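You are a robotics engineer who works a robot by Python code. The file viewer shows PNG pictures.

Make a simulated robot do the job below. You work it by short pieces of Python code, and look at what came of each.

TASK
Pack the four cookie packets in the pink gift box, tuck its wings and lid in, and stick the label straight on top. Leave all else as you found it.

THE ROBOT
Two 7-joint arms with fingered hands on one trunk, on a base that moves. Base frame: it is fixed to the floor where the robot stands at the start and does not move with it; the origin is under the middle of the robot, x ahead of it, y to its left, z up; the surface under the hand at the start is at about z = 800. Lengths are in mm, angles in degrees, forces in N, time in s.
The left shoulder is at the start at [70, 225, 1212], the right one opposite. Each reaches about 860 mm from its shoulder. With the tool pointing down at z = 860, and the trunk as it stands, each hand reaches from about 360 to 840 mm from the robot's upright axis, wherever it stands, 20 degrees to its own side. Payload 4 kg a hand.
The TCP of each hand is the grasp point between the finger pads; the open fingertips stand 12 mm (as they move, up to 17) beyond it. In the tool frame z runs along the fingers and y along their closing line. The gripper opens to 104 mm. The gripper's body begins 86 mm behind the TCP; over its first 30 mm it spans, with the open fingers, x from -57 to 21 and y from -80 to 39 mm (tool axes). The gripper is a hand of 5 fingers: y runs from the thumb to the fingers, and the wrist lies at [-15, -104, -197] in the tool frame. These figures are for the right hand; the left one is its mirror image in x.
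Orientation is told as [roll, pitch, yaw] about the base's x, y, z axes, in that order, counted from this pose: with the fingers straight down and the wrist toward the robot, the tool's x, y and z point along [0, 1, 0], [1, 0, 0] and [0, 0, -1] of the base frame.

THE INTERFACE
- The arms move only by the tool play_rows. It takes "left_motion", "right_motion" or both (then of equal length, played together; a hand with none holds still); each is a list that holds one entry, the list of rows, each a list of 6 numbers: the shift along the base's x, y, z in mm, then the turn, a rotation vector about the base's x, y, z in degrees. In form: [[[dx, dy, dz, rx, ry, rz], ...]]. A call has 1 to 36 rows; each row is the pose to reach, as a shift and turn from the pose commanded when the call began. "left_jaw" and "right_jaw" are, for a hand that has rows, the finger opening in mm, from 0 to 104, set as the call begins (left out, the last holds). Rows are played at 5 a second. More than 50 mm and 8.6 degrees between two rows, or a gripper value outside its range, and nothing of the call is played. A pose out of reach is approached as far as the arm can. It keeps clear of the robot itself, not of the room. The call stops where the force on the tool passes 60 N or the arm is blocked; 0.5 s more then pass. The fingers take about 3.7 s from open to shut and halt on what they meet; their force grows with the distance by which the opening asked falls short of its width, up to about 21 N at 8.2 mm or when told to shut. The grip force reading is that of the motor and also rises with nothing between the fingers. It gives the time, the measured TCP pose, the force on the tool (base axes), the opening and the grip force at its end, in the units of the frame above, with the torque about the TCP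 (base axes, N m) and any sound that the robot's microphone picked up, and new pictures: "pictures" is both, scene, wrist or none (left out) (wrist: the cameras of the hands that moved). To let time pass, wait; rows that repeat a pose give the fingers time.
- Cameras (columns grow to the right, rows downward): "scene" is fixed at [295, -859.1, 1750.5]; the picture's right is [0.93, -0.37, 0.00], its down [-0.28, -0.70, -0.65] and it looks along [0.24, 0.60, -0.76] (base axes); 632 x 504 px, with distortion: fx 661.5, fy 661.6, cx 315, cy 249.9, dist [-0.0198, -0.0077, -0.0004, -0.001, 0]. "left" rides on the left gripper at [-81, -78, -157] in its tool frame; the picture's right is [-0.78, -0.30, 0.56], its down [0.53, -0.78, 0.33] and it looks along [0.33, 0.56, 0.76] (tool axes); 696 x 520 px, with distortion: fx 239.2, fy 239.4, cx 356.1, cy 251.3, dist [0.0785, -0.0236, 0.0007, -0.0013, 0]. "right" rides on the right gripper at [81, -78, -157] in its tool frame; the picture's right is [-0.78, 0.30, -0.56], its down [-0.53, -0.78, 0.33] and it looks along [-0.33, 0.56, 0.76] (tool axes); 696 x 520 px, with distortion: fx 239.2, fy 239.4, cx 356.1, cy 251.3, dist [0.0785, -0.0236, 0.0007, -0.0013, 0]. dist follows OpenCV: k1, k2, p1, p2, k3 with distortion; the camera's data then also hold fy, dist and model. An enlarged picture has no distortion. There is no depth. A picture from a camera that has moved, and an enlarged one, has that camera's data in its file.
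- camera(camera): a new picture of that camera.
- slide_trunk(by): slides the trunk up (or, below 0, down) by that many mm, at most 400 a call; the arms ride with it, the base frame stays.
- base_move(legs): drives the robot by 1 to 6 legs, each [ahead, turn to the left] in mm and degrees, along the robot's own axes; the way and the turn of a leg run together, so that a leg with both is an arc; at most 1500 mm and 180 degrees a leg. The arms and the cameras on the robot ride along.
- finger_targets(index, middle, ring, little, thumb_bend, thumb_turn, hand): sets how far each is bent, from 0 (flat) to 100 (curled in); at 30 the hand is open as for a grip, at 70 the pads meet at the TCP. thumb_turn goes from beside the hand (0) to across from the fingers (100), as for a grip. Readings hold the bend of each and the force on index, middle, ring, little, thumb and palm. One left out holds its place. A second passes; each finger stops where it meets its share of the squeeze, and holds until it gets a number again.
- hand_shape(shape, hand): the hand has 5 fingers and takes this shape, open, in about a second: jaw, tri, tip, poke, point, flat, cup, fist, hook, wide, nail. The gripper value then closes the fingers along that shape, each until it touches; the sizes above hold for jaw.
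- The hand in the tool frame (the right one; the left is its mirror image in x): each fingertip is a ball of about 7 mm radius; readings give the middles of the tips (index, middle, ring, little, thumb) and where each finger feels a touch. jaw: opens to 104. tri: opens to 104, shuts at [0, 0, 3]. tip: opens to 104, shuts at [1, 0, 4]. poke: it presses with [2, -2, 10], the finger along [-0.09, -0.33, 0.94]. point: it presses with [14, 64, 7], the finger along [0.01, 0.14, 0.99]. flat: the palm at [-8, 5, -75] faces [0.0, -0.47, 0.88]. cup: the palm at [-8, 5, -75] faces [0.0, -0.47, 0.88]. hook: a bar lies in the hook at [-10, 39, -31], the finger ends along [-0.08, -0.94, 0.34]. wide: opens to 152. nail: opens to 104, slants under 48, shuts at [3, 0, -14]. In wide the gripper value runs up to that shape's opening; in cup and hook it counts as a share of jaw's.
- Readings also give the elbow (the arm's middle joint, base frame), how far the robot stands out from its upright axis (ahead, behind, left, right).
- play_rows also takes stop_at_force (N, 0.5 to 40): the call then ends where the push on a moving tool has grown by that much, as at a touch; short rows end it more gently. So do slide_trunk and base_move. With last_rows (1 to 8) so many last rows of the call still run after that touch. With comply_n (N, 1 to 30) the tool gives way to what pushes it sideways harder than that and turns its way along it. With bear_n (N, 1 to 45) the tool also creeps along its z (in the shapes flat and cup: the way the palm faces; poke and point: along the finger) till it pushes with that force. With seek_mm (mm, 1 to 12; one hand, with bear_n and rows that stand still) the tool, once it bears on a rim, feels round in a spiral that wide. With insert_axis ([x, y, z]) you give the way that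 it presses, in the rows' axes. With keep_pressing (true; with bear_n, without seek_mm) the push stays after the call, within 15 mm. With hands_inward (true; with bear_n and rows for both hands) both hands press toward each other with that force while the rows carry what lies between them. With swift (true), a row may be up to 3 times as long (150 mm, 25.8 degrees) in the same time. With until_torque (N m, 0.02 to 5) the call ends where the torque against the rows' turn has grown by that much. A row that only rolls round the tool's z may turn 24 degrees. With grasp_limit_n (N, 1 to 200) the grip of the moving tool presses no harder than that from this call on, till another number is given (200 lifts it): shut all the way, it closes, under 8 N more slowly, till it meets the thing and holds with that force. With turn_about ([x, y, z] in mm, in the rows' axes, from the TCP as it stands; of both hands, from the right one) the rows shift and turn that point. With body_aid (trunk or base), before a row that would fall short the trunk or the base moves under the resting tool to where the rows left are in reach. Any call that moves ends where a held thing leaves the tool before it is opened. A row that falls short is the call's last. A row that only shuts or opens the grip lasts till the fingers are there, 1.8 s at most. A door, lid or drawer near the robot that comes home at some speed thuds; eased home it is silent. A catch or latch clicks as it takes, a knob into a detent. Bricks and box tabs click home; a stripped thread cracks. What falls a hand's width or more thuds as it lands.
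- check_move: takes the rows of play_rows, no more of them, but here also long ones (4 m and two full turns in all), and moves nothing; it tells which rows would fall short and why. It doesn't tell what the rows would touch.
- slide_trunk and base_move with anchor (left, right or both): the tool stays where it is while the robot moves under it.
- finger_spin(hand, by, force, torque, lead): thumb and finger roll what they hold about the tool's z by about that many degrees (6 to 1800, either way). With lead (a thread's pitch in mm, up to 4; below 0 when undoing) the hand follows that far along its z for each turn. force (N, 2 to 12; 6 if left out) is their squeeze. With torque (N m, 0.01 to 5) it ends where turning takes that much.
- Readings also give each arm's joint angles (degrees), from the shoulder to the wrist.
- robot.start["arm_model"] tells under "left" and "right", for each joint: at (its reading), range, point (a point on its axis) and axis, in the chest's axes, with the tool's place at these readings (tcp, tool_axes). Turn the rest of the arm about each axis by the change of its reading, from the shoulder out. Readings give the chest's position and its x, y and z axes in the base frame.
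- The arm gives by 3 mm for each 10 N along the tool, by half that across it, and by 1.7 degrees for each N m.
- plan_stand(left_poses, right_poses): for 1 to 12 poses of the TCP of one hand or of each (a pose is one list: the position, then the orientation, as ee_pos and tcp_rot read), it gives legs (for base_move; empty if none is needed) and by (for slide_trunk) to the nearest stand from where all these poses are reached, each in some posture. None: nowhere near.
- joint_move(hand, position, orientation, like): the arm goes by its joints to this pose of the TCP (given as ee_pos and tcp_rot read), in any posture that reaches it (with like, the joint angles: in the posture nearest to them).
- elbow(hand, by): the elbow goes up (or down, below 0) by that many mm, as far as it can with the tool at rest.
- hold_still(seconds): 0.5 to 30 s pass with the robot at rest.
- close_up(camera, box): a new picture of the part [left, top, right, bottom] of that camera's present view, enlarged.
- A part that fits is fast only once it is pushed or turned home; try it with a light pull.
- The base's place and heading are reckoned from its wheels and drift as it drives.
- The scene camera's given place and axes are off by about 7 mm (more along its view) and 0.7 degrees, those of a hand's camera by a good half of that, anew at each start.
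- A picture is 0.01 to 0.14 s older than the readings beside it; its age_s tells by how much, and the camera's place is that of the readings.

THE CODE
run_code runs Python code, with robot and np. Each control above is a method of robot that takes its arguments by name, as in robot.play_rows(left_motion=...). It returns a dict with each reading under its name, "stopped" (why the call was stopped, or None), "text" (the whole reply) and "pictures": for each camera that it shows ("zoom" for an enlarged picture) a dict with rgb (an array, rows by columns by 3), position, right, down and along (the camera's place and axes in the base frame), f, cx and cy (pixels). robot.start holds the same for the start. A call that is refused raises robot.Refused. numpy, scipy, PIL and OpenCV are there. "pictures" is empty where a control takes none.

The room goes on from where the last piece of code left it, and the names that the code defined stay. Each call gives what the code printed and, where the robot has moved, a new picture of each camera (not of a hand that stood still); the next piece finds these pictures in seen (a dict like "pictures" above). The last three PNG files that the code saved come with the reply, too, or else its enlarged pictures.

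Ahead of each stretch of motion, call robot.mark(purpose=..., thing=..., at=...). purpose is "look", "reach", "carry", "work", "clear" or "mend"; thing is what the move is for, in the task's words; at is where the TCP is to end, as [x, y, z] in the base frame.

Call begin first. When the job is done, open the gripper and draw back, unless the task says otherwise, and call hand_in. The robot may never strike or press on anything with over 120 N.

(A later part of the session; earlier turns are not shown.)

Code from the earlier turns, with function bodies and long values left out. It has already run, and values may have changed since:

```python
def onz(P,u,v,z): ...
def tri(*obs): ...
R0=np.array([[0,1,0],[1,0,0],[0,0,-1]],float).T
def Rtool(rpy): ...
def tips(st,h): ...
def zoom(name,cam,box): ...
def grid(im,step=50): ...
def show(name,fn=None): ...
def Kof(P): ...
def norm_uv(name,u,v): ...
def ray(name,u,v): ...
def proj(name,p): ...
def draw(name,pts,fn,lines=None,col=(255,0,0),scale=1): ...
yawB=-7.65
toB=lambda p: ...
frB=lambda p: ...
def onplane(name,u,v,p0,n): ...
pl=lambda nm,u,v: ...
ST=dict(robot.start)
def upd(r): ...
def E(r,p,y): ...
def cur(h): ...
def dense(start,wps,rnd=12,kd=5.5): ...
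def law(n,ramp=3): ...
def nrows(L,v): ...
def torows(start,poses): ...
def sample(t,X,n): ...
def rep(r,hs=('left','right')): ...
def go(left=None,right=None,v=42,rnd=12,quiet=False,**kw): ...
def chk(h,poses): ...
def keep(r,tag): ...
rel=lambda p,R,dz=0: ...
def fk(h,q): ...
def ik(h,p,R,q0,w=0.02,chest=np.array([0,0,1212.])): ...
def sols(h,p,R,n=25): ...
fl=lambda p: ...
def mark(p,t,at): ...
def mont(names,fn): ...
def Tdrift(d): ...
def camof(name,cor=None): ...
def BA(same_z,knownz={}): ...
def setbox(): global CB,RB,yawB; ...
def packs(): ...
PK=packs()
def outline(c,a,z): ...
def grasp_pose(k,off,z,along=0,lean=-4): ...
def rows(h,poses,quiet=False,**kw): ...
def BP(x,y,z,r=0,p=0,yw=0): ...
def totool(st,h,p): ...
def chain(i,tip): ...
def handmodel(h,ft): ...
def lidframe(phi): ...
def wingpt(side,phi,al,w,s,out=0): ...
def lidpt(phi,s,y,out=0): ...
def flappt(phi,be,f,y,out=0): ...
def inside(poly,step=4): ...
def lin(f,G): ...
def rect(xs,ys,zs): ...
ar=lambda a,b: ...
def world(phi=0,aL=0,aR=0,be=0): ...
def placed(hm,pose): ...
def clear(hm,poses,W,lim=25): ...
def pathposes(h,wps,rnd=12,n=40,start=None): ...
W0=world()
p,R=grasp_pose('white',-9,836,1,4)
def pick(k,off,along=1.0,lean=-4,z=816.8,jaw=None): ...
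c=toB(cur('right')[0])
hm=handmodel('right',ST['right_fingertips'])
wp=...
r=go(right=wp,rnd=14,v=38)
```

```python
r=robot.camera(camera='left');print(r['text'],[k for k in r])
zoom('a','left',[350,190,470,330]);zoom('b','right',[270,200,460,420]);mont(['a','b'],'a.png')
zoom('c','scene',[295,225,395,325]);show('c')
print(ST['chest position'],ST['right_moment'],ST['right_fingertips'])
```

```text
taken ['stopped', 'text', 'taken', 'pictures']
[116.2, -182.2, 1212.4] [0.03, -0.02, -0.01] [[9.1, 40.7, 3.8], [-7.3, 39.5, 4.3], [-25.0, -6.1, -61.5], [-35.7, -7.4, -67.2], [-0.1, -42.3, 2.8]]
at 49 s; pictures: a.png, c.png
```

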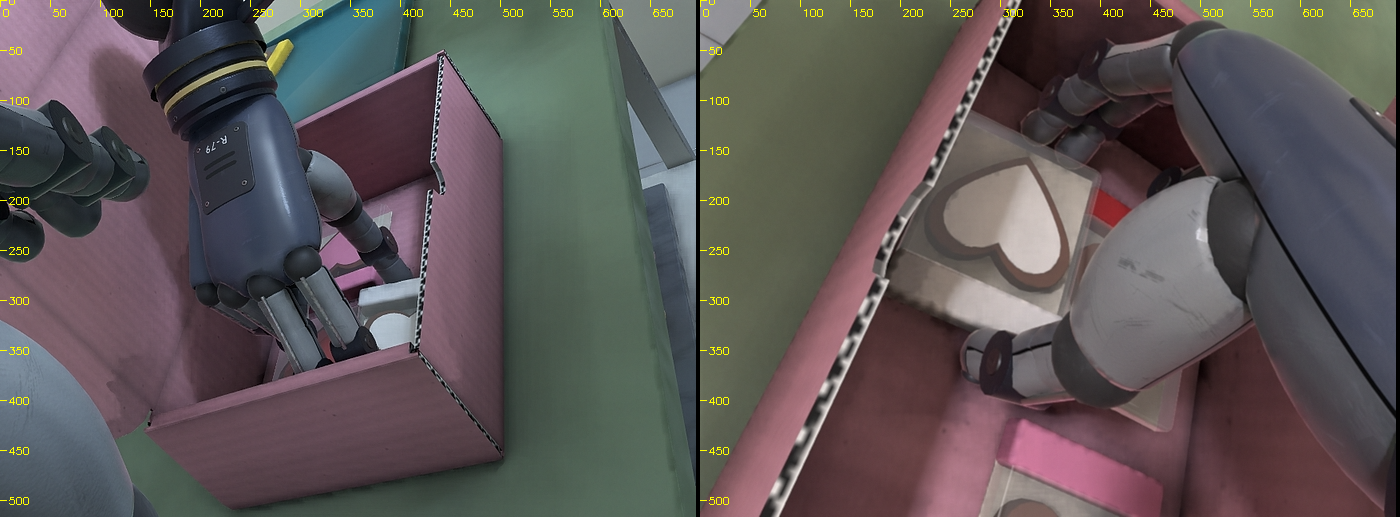

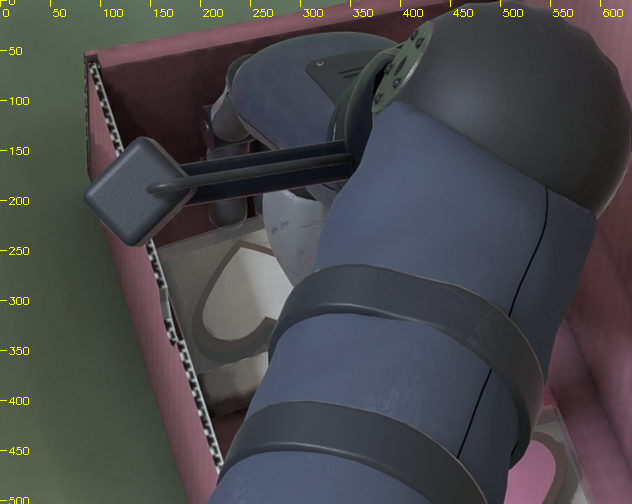

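```python
mark('clear','white cookie packet',frB([-24,25,905]))
c=cur('right');r=rows('right',[(c[0]+[0,0,1.5],c[1])],right_jaw=76,quiet=True);print(r['right_gripper_width'],r['right_finger forces'],r['right_wrist_force'],toB(cur('right')[0]))
p,R=grasp_pose('yellow',-10,836,-0.5,0)
wp=[BP(-24,36,860,3,0,90),BP(-24,20,905,2,0,88),BP(-12,-200,908,0,0,65),BP(70,-340,895,0,0,25),(p+[-10,8,38],R),(p,R)]
print(clear(hm,pathposes('right',wp,16)[3:],W0))
mark('reach','yellow cookie packet',grasp_pose('yellow',-10,817,0)[0])
r=go(right=wp,rnd=16)
zoom('g1','right',[270,190,470,400]);draw('g1',tips(ST,'right'),'a.png',lines=[outline(*PK[k],805.5) for k in ['yellow']])
zoom('b','scene',[305,250,425,350]);show('b')
```

```text
71.3 [0.1, 0.1, 0.0, 0.1, 0.0, 0.0] [-0.4, 0.7, -0.3] [-23.3  40.  819.5]
{'walls': (17.4, 'middle1', 0), 'wingR': (23.9, 'palm', 10), 'table': (23.5, 'index2', 36)}
t 54.1 stopped: None
  right [736.2, -675.6, 835.4] [0.2, 0.0, -24.9] F [1.2, -0.4, -0.7] w 73.8 g 0.1 ff [0.1, 0.1, 0.0, 0.0, 0.0, 0.0] q [53.0, 44.0, -56.1, 64.4, 42.0, -53.5, 39.1]
  > right joints allow a turn about the tool's z of: [80.0, -60.0]
at 54 s; pictures: scene, right, a.png, b.png
```

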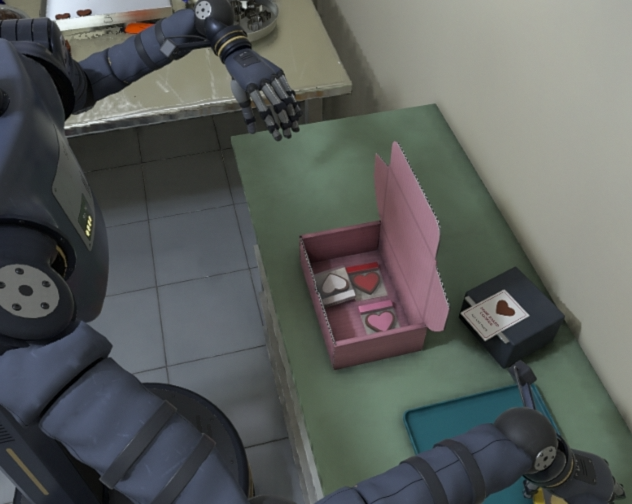

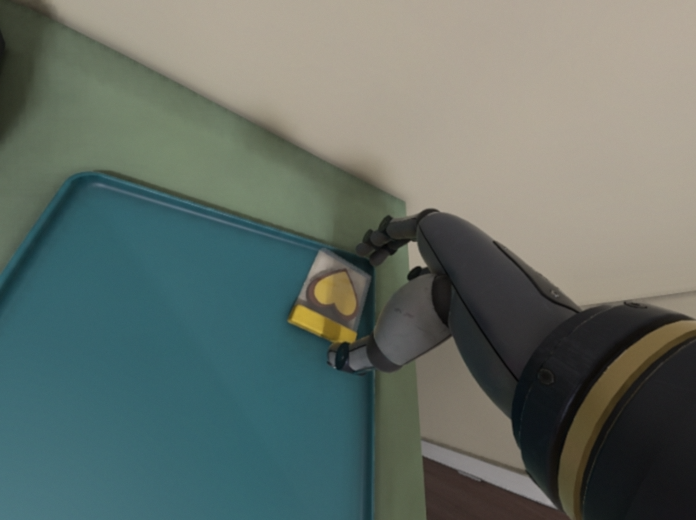

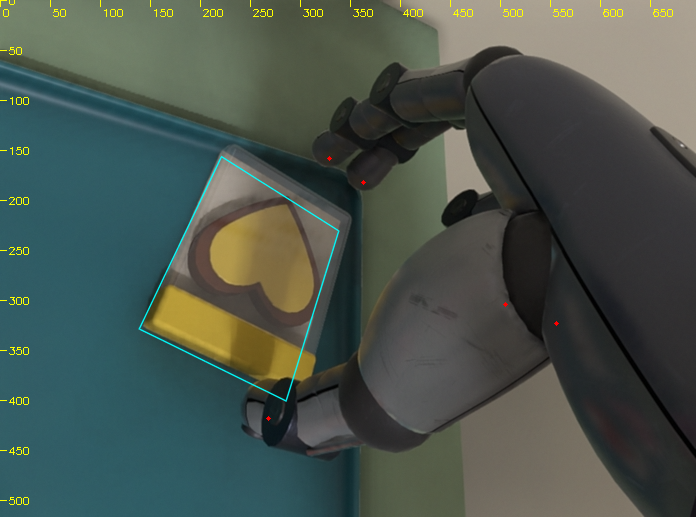

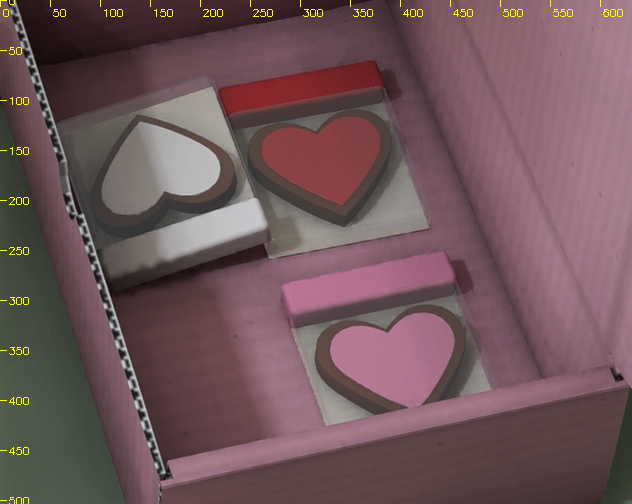

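```python
for z in (807,817): print(z,toB(onz('b',272,240,z)),toB(onz('b',213,87,z)))
print(toB(onz('b',112,292,807)),'red',toB(onz('b',270,258,807)))
print('far rim top',onz('g1',100,92,815),onz('g1',300,155,815),'floor',onz('g1',100,120,805),onz('g1',200,150,805))
print('right rim top',onz('g1',358,250,815),onz('g1',358,500,815),'floor',onz('g1',338,480,805))
print('yellow',onz('g1',141,328,805),onz('g1',233,144,815.5),onz('g1',352,217,815.5),onz('g1',316,353,815.5),onz('g1',172,284,815.5))
print(tips(ST,'right'))
```

```text
807 [  1.3  11.1 807. ] [  0.2  81.2 807. ]
817 [ -1.3   4.2 817. ] [ -2.4  73.5 817. ]
[-57.8   3.4 807. ] red [ -1.5   3.9 807. ]
far rim top [ 796.5 -607.   815. ] [ 787.  -684.5  815. ] floor [ 791.2 -610.1  805. ] [ 786.5 -646.8  805. ]
right rim top [ 751. -709.  815.] [ 666.4 -699.   815. ] floor [ 671.7 -698.6  805. ]
yellow [ 722.7 -627.1  805. ] [ 786.3 -655.1  815.5] [ 764.  -707.2  815.5] [ 713.  -685.7  815.5] [ 734.8 -632.9  815.5]
[[ 780.3 -686.3  831. ]
 [ 773.  -701.3  831.4]
 [ 718.6 -696.   890.6]
 [ 712.8 -706.   897.9]
 [ 694.3 -656.   832.6]]
at 54 s; pictures: none, as the robot has not moved
```

```python
r=rows('right',[grasp_pose('yellow',-8.5,z,a,0) for a,z in [(-2,831),(-2.8,826.5),(-3.5,823.5),(-6.5,821.5),(-10.5,820),(-14,818.3),(-16.5,817),(-17,816.5)]],stop_at_force=5)
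print(tips(ST,'right'))
zoom('g1','right',[270,190,470,400]);draw('g1',tips(ST,'right'),'a.png',lines=[outline(*PK[k],805.5) for k in ['yellow']])
```

```text
t 55.8 stopped: None
  right [723.5, -667.7, 817.0] [-0.4, 0.3, -25.0] F [0.1, -0.9, -1.0] w 74.1 g 0.0 ff [0.1, 0.1, 0.0, 0.0, 0.1, 0.0] q [50.2, 44.7, -56.4, 67.2, 39.4, -53.1, 42.3]
  > right joints allow a turn about the tool's z of: [80.0, -70.0]
[[ 767.5 -678.5  812.3]
 [ 760.2 -695.3  813.8]
 [ 706.4 -687.6  872.5]
 [ 700.6 -697.6  879.9]
 [ 681.6 -648.1  814.4]]
at 56 s; pictures: scene, right, a.png
```

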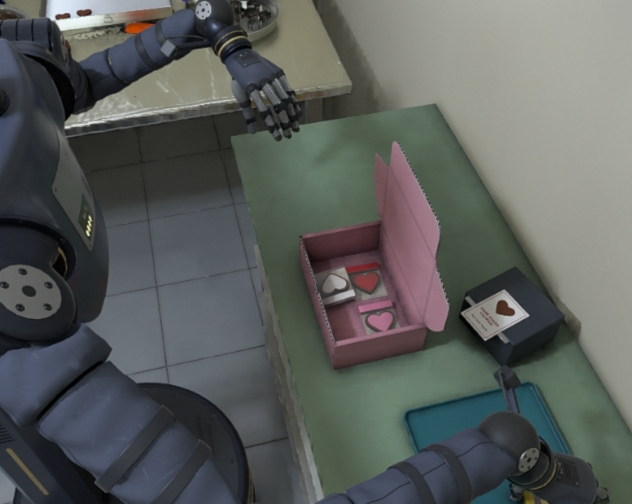

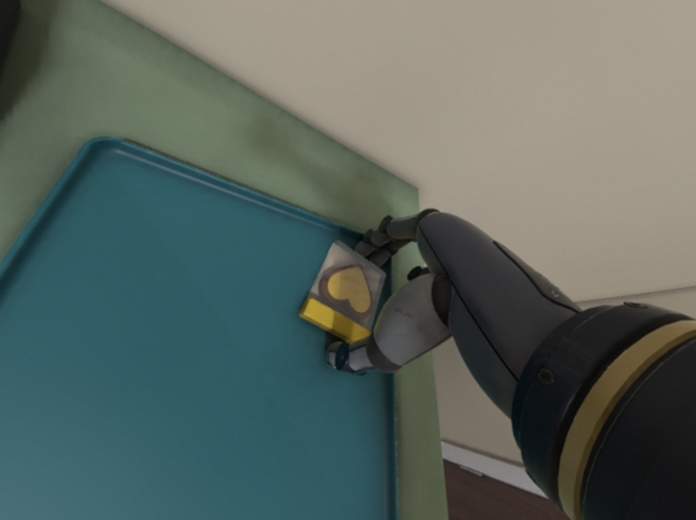

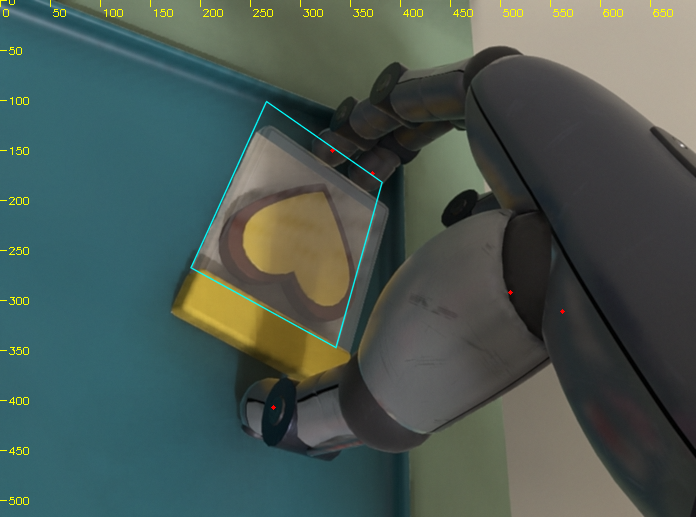

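```python
c=cur('right');r=rows('right',[(c[0]+[0,0,-0.3],c[1])],right_jaw=55,grasp_limit_n=4)
assert 64<r['right_gripper_width']<73 and r['right_finger forces'][4]>1
c=toB(cur('right')[0]);hm=handmodel('right',ST['right_fingertips'])
zoom('g2','right',[270,190,470,400]);show('g2');Sg=dict(ST)
wp=[BP(c[0]-2,c[1]+3,850,0,0,-15),BP(55,-320,900,0,0,30),BP(-22,-190,915,0,0,72),BP(-28,-60,912,0,0,89),BP(-28,-46,895,0,0,90)]
print(clear(hm,pathposes('right',wp,14),W0))
mark('carry','yellow cookie packet',frB([-28,-47,819]))
r=go(right=wp,rnd=14,v=40);print(toB(cur('right')[0]))
zoom('g1','right',[270,190,470,400]);show('g1')
```

```text
t 56.9 stopped: None
  right [723.8, -667.0, 817.6] [-0.3, 0.2, -24.9] F [-0.1, 0.5, 0.3] w 67.8 g 4.1 ff [2.2, 2.1, 0.0, 0.1, 4.0, 0.1] q [50.2, 44.7, -56.4, 67.2, 39.5, -53.2, 42.2]
  > right_touch: [[8.5, 34.7, 4.3], [-9.0, 34.9, 4.3], -, -, [0.3, -35.9, 3.2]]
  > right joints allow a turn about the tool's z of: [80.0, -70.0]
{'walls': (17.3, 'thumb2', 39), 'table': (9.9, 'middle2', 0)}
t 61.4 stopped: None
  right [582.2, -300.0, 894.0] [0.1, 0.0, 82.7] F [-1.0, 1.2, -0.7] w 67.1 g 4.2 ff [2.3, 1.9, 0.0, 0.0, 4.1, 0.0] q [56.8, 35.7, -66.6, 99.3, 85.9, -66.0, -37.7]
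  > right_touch: [[8.9, 35.0, 4.6], [-9.3, 35.6, 3.7], -, -, [0.6, -36.2, 2.4]]
  > right joints allow a turn about the tool's z of: [180.0, -150.0]
[-27.6 -46.7 894. ]
at 61 s; pictures: scene, right, g2.png, g1.png
```

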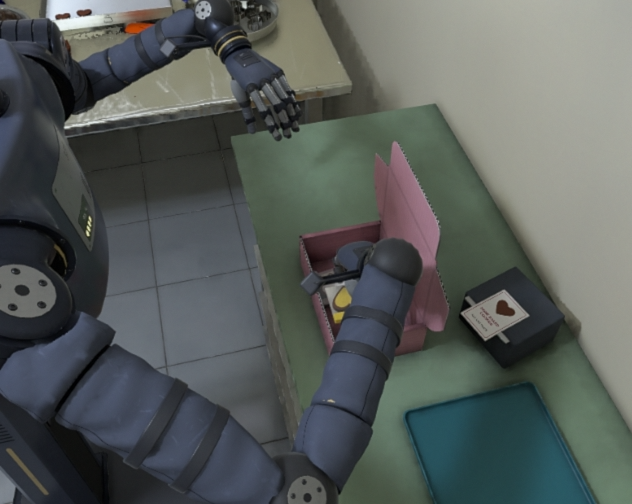

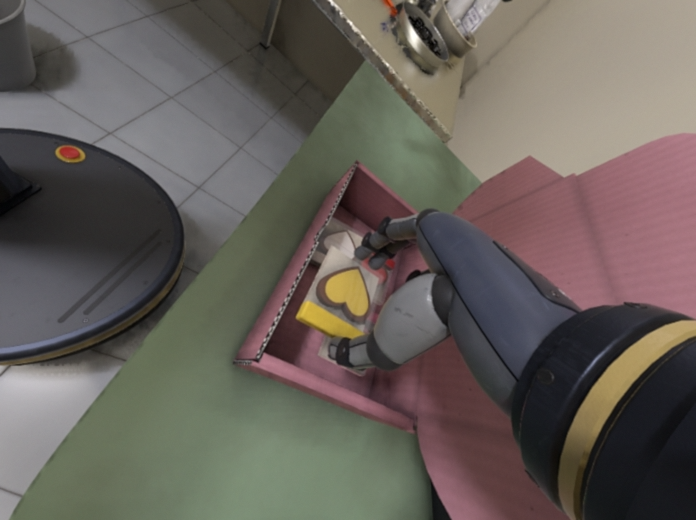

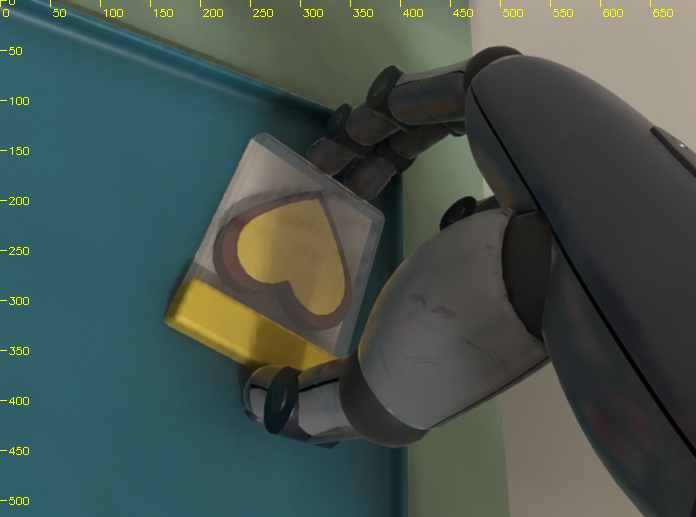

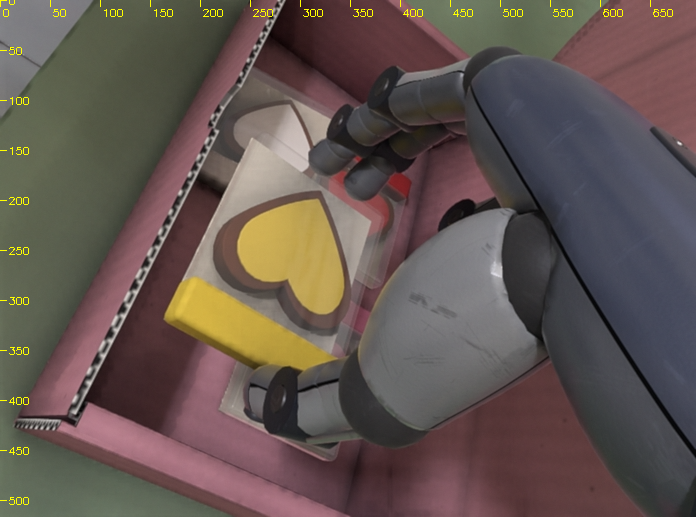

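```python
for q in [(165,321,805.5),(263,132,815.5),(385,215,815.5)]: print(totool(Sg,'right',onz('g2',*q)))
print('pink corner',toB(onz('g1',219,409,805.5)),'FRi',toB(onz('g1',87,402,874)),'front wall',toB(onz('g1',215,140,874)))
```

```text
[ 35.8 -34.   12. ]
[35.1 33.6  1.8]
[-21.1  33.5   2.1]
pink corner [ -3.8 -80.4 805.5] FRi [ -71.5 -105.8  874. ] front wall [-72.2 -13.3 874. ]
at 61 s; pictures: none, as the robot has not moved
```

```python
r=go(right=[BP(-28.5,-46.5,850,0,0,90),BP(-28.3,-46.5,818.5,0,0,90)],v=18);print(toB(cur('right')[0]))
zoom('g1','right',[270,150,470,400]);zoom('a','left',[350,190,470,330]);mont(['g1','a'],'a.png')
```

```text
t 63.3 stopped: None
  right [580.4, -299.7, 819.6] [0.0, 0.0, 82.7] F [-0.2, -0.7, 0.3] w 66.2 g 4.0 ff [2.2, 2.9, 0.0, 0.1, 4.1, 0.0] q [50.2, 33.8, -68.7, 92.9, 82.7, -60.1, -44.6]
  > right_touch: [[8.2, 34.7, 4.5], [-8.9, 37.2, 2.7], -, -, [-0.1, -36.2, 2.3]]
  > right joints allow a turn about the tool's z of: [140.0, -150.0]
[-29.4 -46.7 819.6]
at 63 s; pictures: scene, right, a.png
```

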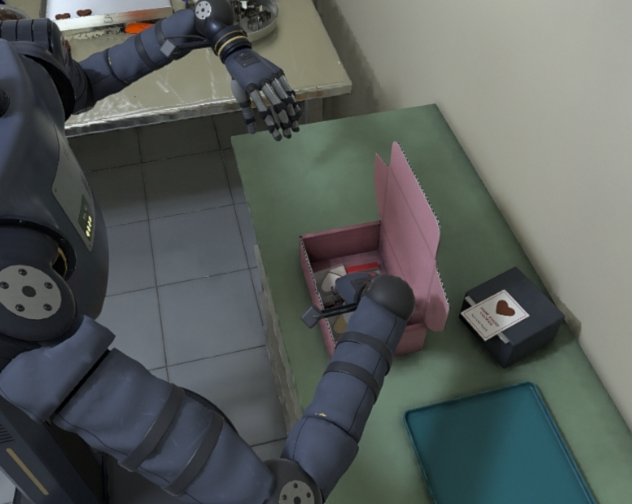

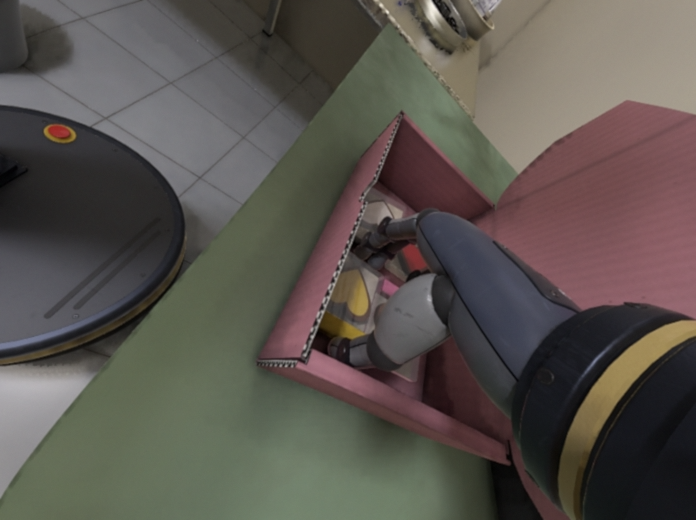

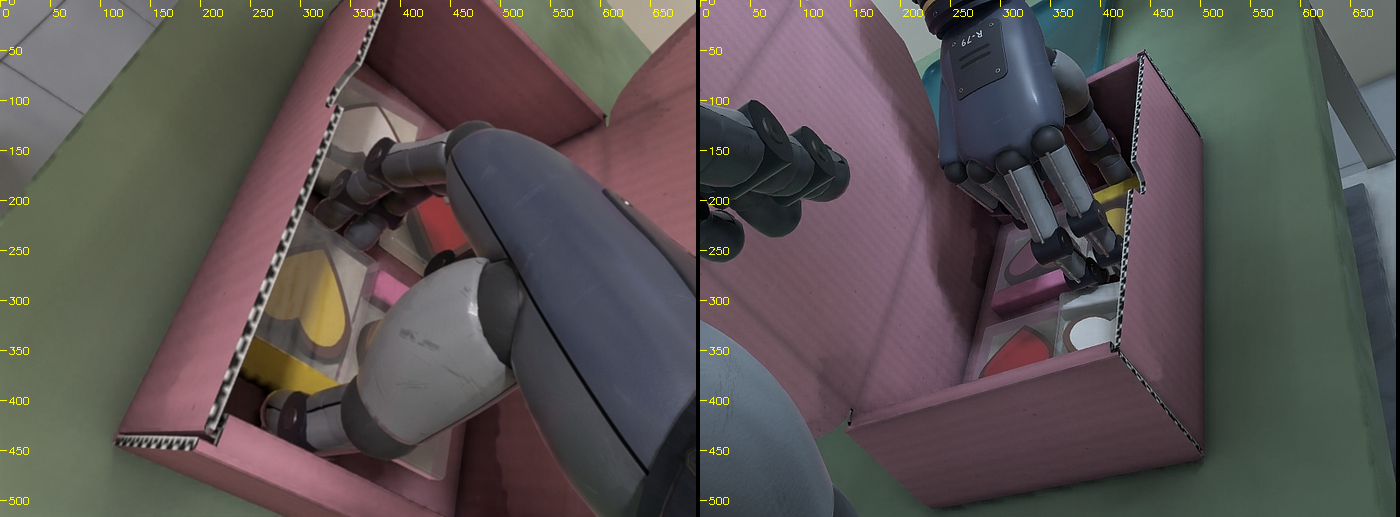

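```python
mark('clear','yellow cookie packet',frB([-29,-46,895]))
c=cur('right');r=rows('right',[(c[0]+[0,0,0.3],c[1])],right_jaw=75,quiet=True);print(r['right_gripper_width'],r['right_finger forces'])
r=go(right=[BP(-29,-45.5,860,0,0,90),BP(-30,-47,895,0,0,90),BP(-35,-100,902,0,0,90)],v=32,rnd=8);print(toB(cur('right')[0]))
zoom('a','left',[350,190,470,330]);zoom('b','scene',[295,225,425,350]);mont(['a','b'],'a.png')
```

```text
74.5 [0.0, 0.1, 0.0, 0.1, 0.0, 0.1]
t 66.4 stopped: None
  right [568.1, -353.2, 902.2] [0.0, -0.1, 82.7] F [0.4, 0.6, 0.4] w 73.8 g 0.1 ff [0.1, 0.0, 0.1, 0.0, 0.0, 0.0] q [55.2, 43.6, -63.7, 102.3, 90.5, -67.2, -42.8]
  > right joints allow a turn about the tool's z of: [120.0, -150.0]
[ -34.8 -101.3  902.2]
at 66 s; pictures: scene, right, a.png
```

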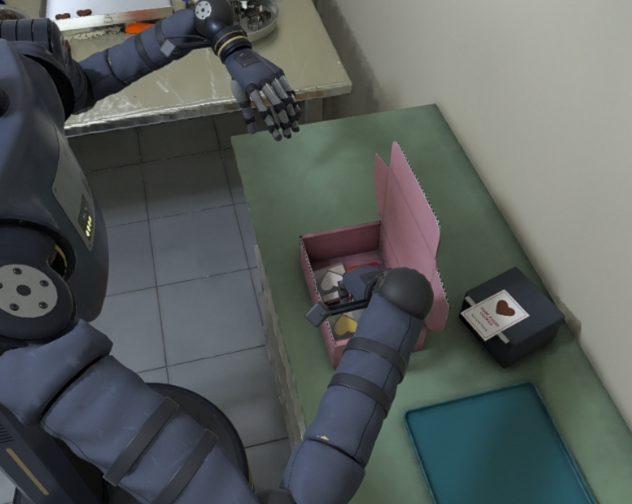

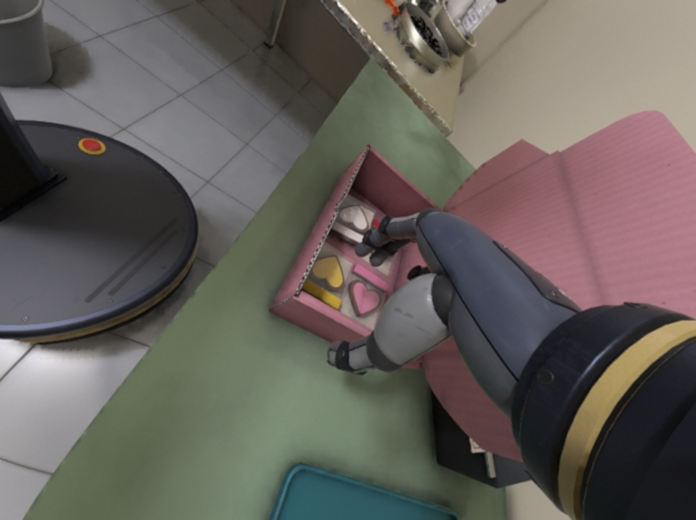

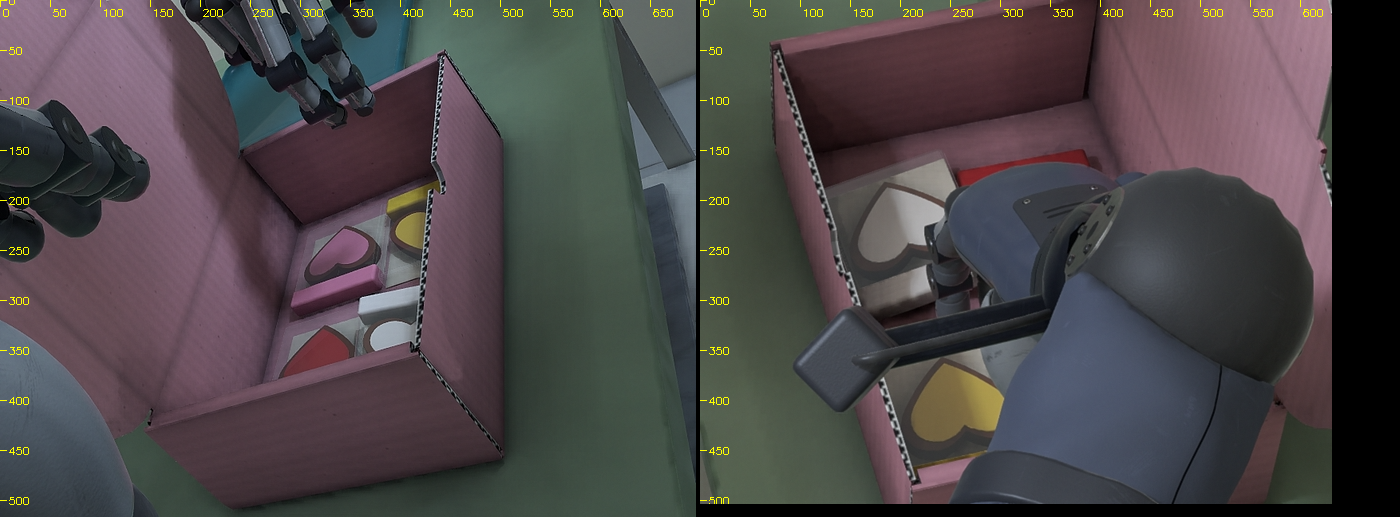

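```python
mark('mend','white cookie packet',frB([-34,-33,829]))
r=go(right=[BP(-30,-40,893,0,0,90),BP(-29,-33,865,-4,0,90),BP(-29,-33,837,-6,0,90)],v=30,rnd=10)
r=rows('right',[BP(x,-33,z,l,0,90) for x,z,l in [(-29,834.5,-6),(-29,832.5,-6),(-30,831.3,-6),(-32,830.6,-5),(-34,830.2,-4),(-35.5,830,-3)]],stop_at_force=6);print(toB(cur('right')[0]))
zoom('a','left',[350,190,470,330]);zoom('b','scene',[295,225,425,350]);mont(['a','b'],'a.png')
```

```text
t 68.1 stopped: None
  right [582.8, -284.5, 835.2] [-5.9, 0.2, 82.8] F [0.3, -0.4, -0.4] w 73.8 g 0.0 ff [0.0, 0.0, 0.1, 0.0, 0.1, 0.0] q [50.5, 34.2, -69.1, 98.9, 75.4, -57.9, -39.3]
  > right joints allow a turn about the tool's z of: [140.0, -160.0]
t 69.7 stopped: None
  right [576.5, -285.6, 831.8] [-3.4, -0.3, 82.6] F [-0.2, -0.1, -0.2] w 73.8 g 0.0 ff [0.0, 0.8, 0.0, 0.1, 0.1, 0.0] q [50.1, 34.1, -68.9, 97.8, 77.8, -58.6, -40.2]
  > right_touch: [-, [-13.6, 45.6, 12.3], -, -, -]
  > right joints allow a turn about the tool's z of: [140.0, -150.0]
[-35.1 -33.2 831.8]
at 70 s; pictures: scene, right, a.png
```

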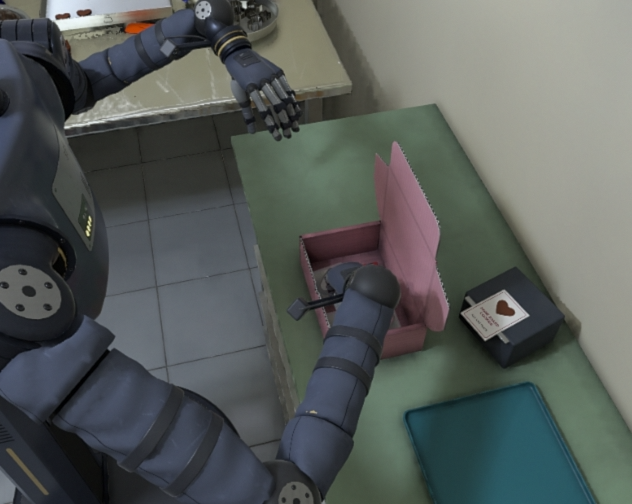

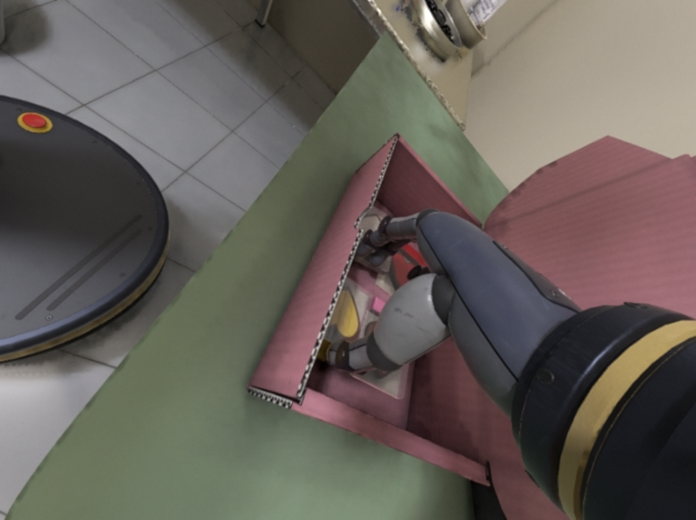

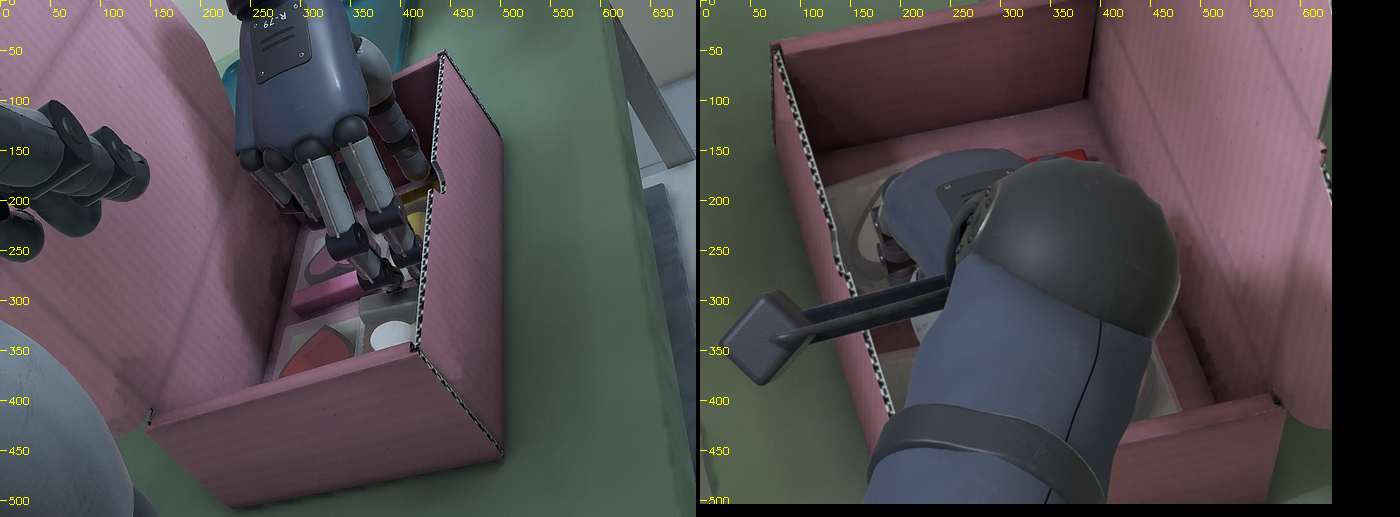

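```python
r=upd(robot.play_rows(right_motion=[[[0,0,-1.2,0,0,0],[-1,0.1,-2,0,0,0],[-2.5,0.3,-2.6,0,0,0],[-4,0.5,-3.2,0,0,0]]],stop_at_force=7));rep(r,['right']);print(toB(cur('right')[0]))
zoom('a','left',[350,190,470,330]);zoom('b','scene',[295,225,425,350]);mont(['a','b'],'a.png')
```

```text
t 70.9 stopped: None
  right [572.8, -283.5, 829.8] [-3.1, -0.4, 82.6] F [-0.2, -0.4, 5.0] w 73.5 g 0.1 ff [0.0, 4.9, 0.1, 0.1, 0.1, 0.1] q [50.2, 34.4, -69.9, 98.2, 78.1, -57.7, -39.9]
  > right_touch: [-, [-11.6, 44.4, 10.3], -, -, -]
  > right joints allow a turn about the tool's z of: [140.0, -160.0]
[-39.  -31.6 829.8]
at 71 s; pictures: scene, right, a.png
```

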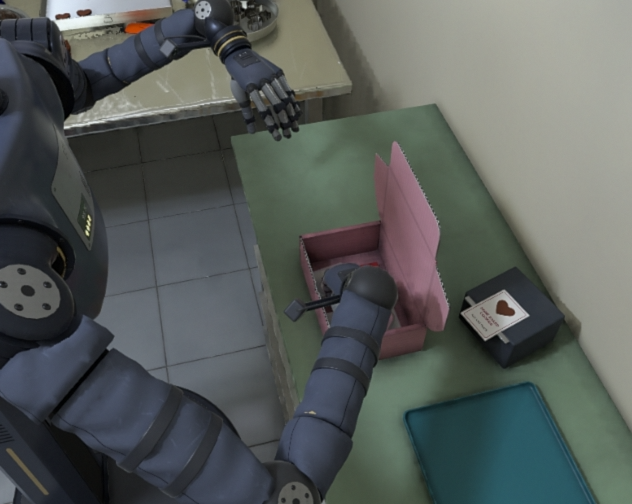

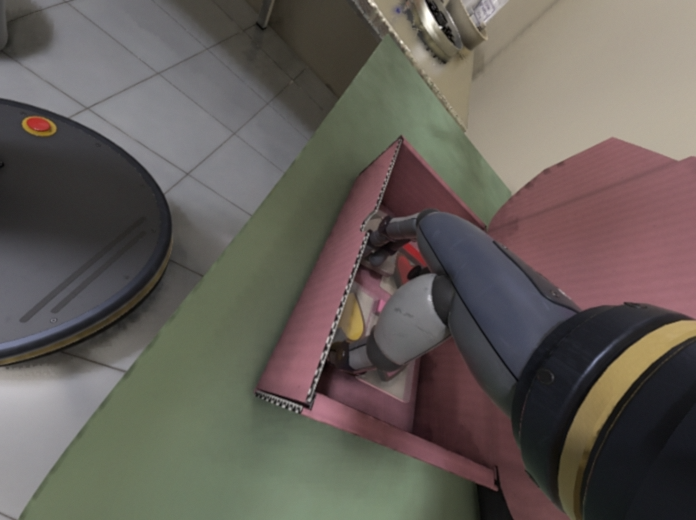

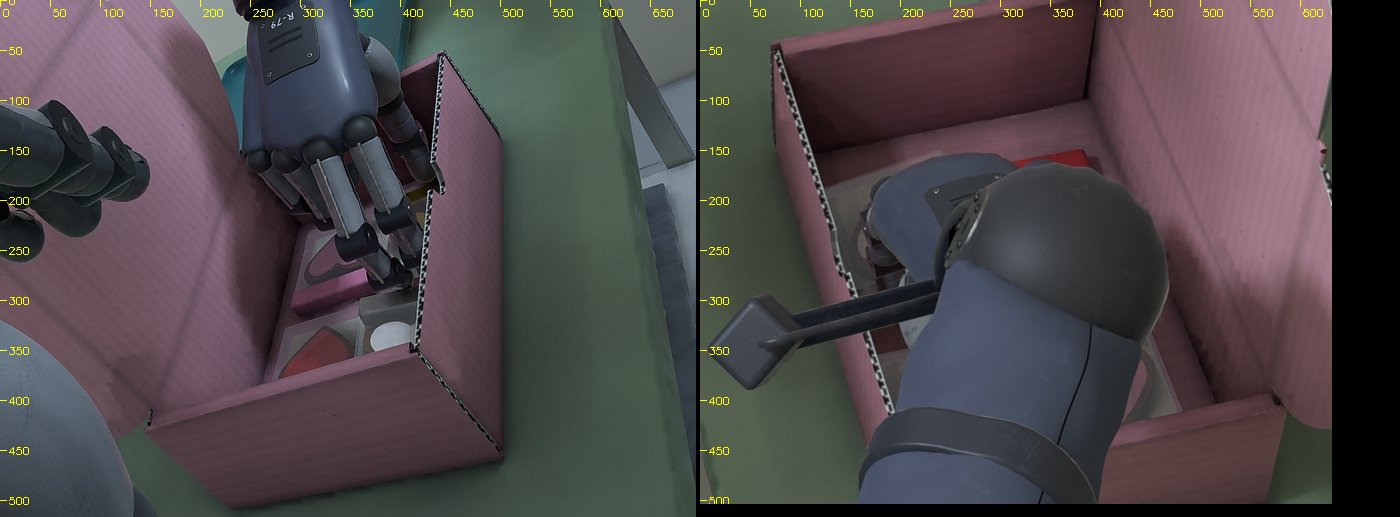

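```python
print(ST['right_fingertips'])
r=upd(robot.play_rows(right_motion=[[[-1.5,0.2,0,0,0,0],[-3,0.4,-0.2,0,0,0],[-4.5,0.6,-0.5,0,0,0]]]));rep(r,['right']);print(toB(cur('right')[0]),ST['right_fingertips'])
zoom('a','left',[350,190,470,330]);zoom('b','scene',[295,225,425,350]);mont(['a','b'],'a.png')
```

```text
[[9.1, 44.1, 3.7], [-7.8, 44.3, 3.0], [-25.3, -6.8, -54.7], [-36.4, -8.4, -61.6], [0.2, -44.6, 2.7]]
t 71.9 stopped: None
  right [568.9, -284.4, 829.7] [-3.2, -0.4, 82.6] F [0.4, 0.7, 3.9] w 73.7 g 0.1 ff [0.0, 3.8, 0.0, 0.1, 0.0, 0.0] q [49.9, 34.8, -70.0, 99.1, 77.7, -57.6, -39.2]
  > right_touch: [-, [-13.0, 44.2, 11.8], -, -, -]
  > right joints allow a turn about the tool's z of: [140.0, -160.0]
[-42.8 -33.  829.7] [[9.1, 44.1, 3.7], [-9.6, 45.7, 3.8], [-25.3, -6.8, -54.7], [-36.4, -8.4, -61.6], [0.2, -44.6, 2.7]]
at 72 s; pictures: scene, right, a.png
```

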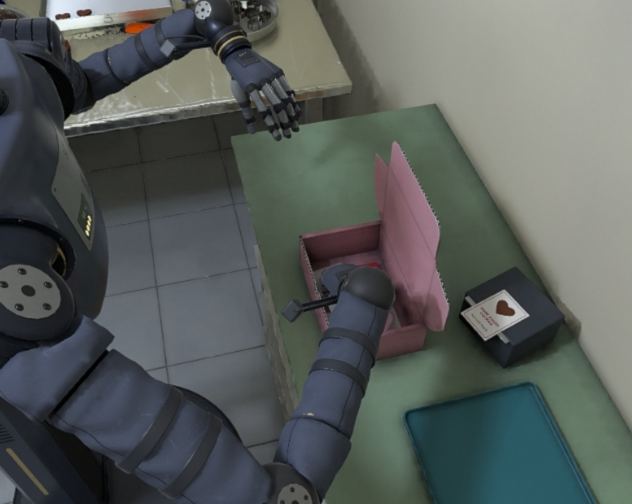

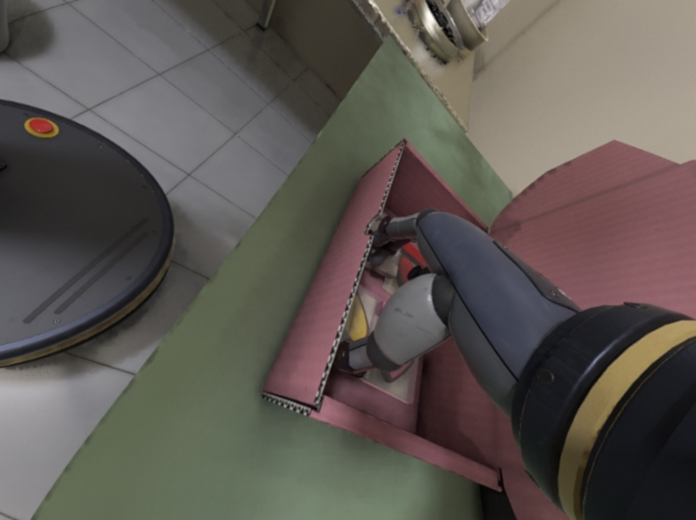

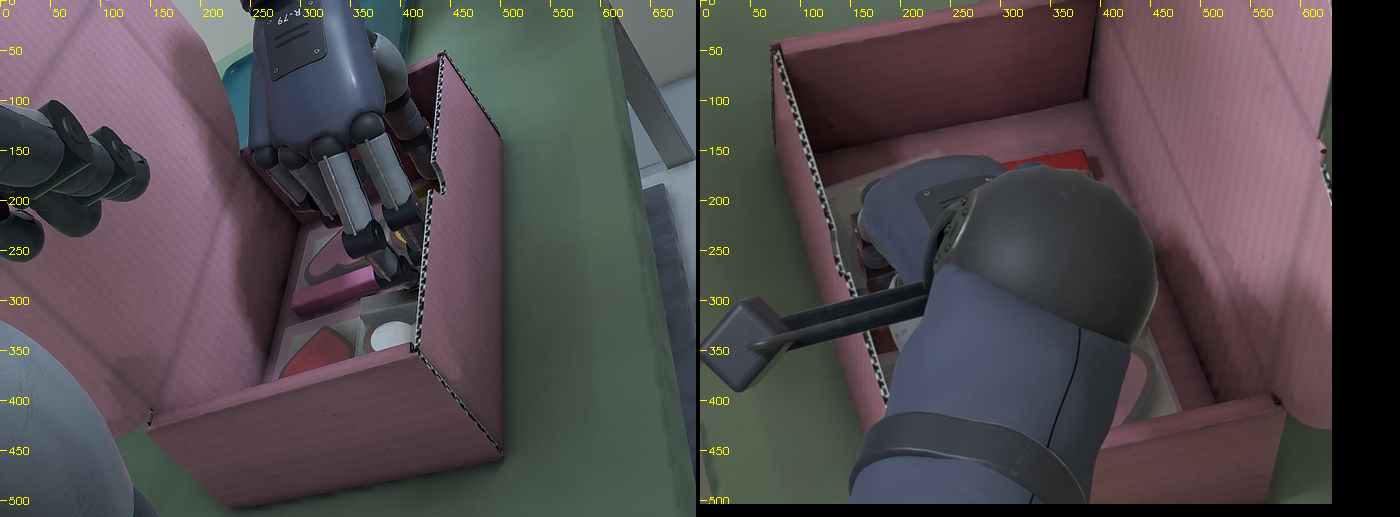

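```python
mark('mend','white cookie packet',frB([8,-12,830]))
r=go(right=[BP(-38,-30,846,-4,0,90),BP(14,-14,848,-6,0,90),BP(21,-12,838,-6,0,90),BP(19,-12,830,-6,0,90),BP(8,-12,829.5,-6,0,90)],v=13,rnd=3);print(toB(cur('right')[0]))
zoom('a','left',[350,190,470,330]);zoom('b','scene',[295,225,425,350]);mont(['a','b'],'a.png')
```

```text
t 74.4 stopped: None
  right [619.5, -269.6, 827.4] [-5.9, 0.1, 82.7] F [0.0, -0.6, 0.1] w 74.4 g 0.0 ff [0.1, 0.0, 0.1, 0.0, 0.0, 0.0] q [52.6, 27.8, -69.4, 88.4, 77.3, -57.7, -44.1]
  > right joints allow a turn about the tool's z of: [150.0, -140.0]
[  5.5 -11.8 827.4]
at 74 s; pictures: scene, right, a.png
```

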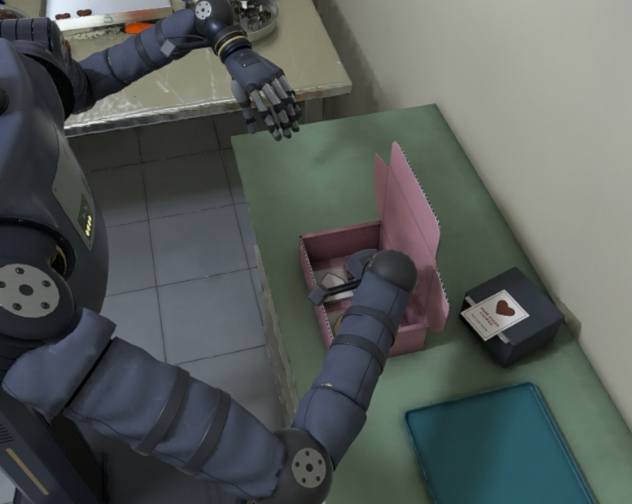

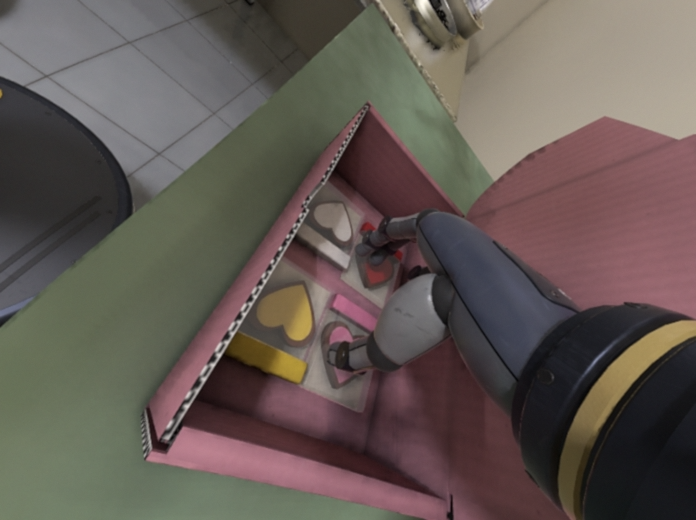

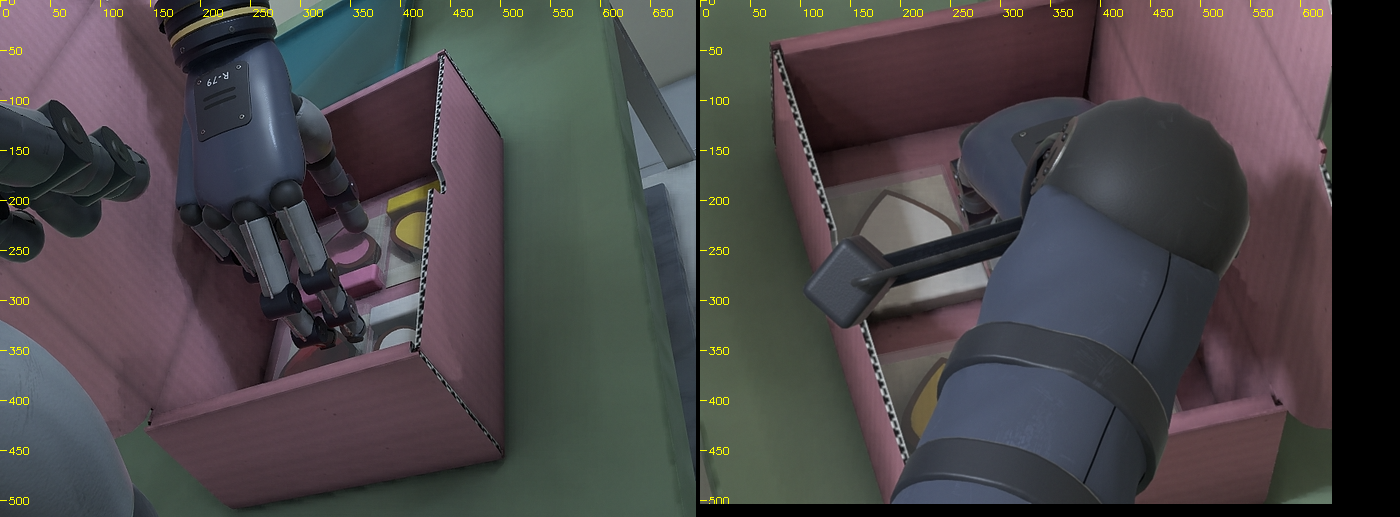

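```python
def jawtips(h,w,shape='jaw'):
    u=(104-w)/104
    o=np.array([[6,59,3],[-11,59,4],[-28,60,0],[-43,57,-19],[0,-60,2]],float);s=np.array([[6,7,4],[-11,7,4],[-27,8,0],[-42,10,-12],[0,-8,3]],float)
    t=o*(1-u)+s*u
    if shape=='tri': t[0,0]=9;t[1,0]=-9;t[2]=[-25,-7,-56];t[3]=[-36,-8,-62]
    return t*([1,1,1] if h=='right' else [-1,1,1])
def at(pB,R,ptool): return frB(pB)-(R.as_matrix()@R0)@np.array(ptool,float),R
ftL=jawtips('left',80);hmL=handmodel('left',ftL)
def wingpose(side,al,ft,phi=0,w=48,s=70,out=8.8,psi=None):
    psi=al*0.12 if psi is None else psi
    return at(wingpt(side,phi,al,w,s,out),E(-60*side,0,yawB+side*psi),(ft[0]+ft[1])/2)
for al in (0,30,60,90,110,130): print(al,toB(wingpose(1,al,ftL)[0]),clear(hmL,[wingpose(1,al,ftL)],world(aL=al)))
pre=[wingpose(1,0,ftL,w=105,s=85,out=12),wingpose(1,0,ftL,w=70,out=24),wingpose(1,0,ftL,out=20)]
print(clear(hmL,pathposes('left',pre),W0))
chk('left',pre+[wingpose(1,al,ftL) for al in (30,60,90,130)])
```

```text
0 [ 35.6 154.7 948. ] {'wingL': (0.3, 'index2', 0)}
30 [ 10.4 149.7 948. ] {'wingL': (-1.4, 'index2', 0)}
60 [-10.2 132.4 948. ] {'wingL': (-2.5, 'index2', 0)}
90 [-20.7 106.6 948. ] {'wingL': (-3.4, 'index2', 0)}
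110 [-20.5  87.8 948. ] {'wingL': (-3.4, 'index2', 0)}
130 [-14.4  69.9 948. ] {'wingL': (-2.9, 'index2', 0)}
{'wingL': (11.5, 'index2', 39)}
every row is in reach
left fingertips at the last pose, as now bent (base frame): [[668.0, -183.0, 952.0], [668.0, -176.0, 937.0], [667.0, -164.0, 924.0], [661.0, -140.0, 921.0], [552.0, -196.0, 947.0]]
at 74 s; pictures: scene
```

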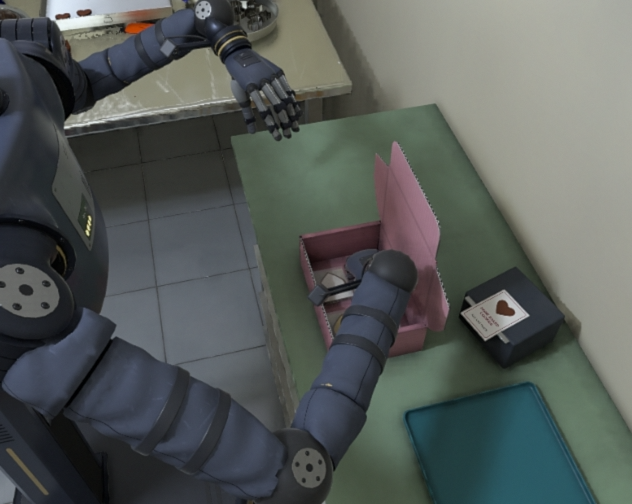

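```python
mark('reach','left wing of the pink gift box',pre[-1][0])
r=go(left=pre,right=[BP(2,-14,865,-5,0,90),BP(-12,-40,902,-3,0,90),BP(-35,-108,902,0,0,90),BP(-35,-111,866,0,0,90)],left_jaw=80,right_jaw=32,v=30,rnd=9)
print(toB(cur('right')[0]),toB(cur('left')[0]))
mark('work','pink gift box',cur('right')[0])
r=upd(robot.play_rows(right_motion=[[[0]*6]],right_jaw=0,grasp_limit_n=6));rep(r,['right'])
```

```text
t 78.9 stopped: None
  left [682.4, -110.1, 947.3] [-60.0, -0.4, -7.4] F [0.5, 0.0, 0.5] w 80.4 g 0.2 ff [0.1, 0.1, 0.0, 0.0, 0.0, 0.0] q [13.6, 35.2, -12.0, 103.9, 75.2, -50.0, 32.7]
  right [569.0, -362.4, 864.9] [0.1, 0.1, 82.6] F [0.0, -0.9, 0.6] w 33.0 g 0.0 ff [0.1, 0.0, 0.1, 0.0, 0.0, 0.1] q [51.2, 43.9, -63.9, 99.5, 89.4, -64.9, -47.5]
  > left joints allow a turn about the tool's z of: [170.0, -160.0]
  > right joints allow a turn about the tool's z of: [180.0, -150.0]
[ -32.7 -110.3  864.9] [ 47.6 154.4 947.3]
t 81.0 stopped: None
  right [569.0, -362.6, 865.0] [0.1, 0.1, 82.6] F [0.1, 0.9, 0.3] w 7.3 g 5.6 ff [3.5, 2.1, 0.0, 0.0, 6.1, 0.1] q [51.2, 43.9, -63.9, 99.5, 89.4, -64.9, -47.4]
  > left_mean force: [0.02, -0.03, 0.0]
  > right_mean force: [0.03, 0.04, 0.2]
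  > right_touch: [[9.5, 4.4, 3.9], [-9.7, 4.0, 3.1], -, -, [0.6, -5.8, 2.6]]
  > right joints allow a turn about the tool's z of: [180.0, -150.0]
at 81 s; pictures: scene, right, left
```

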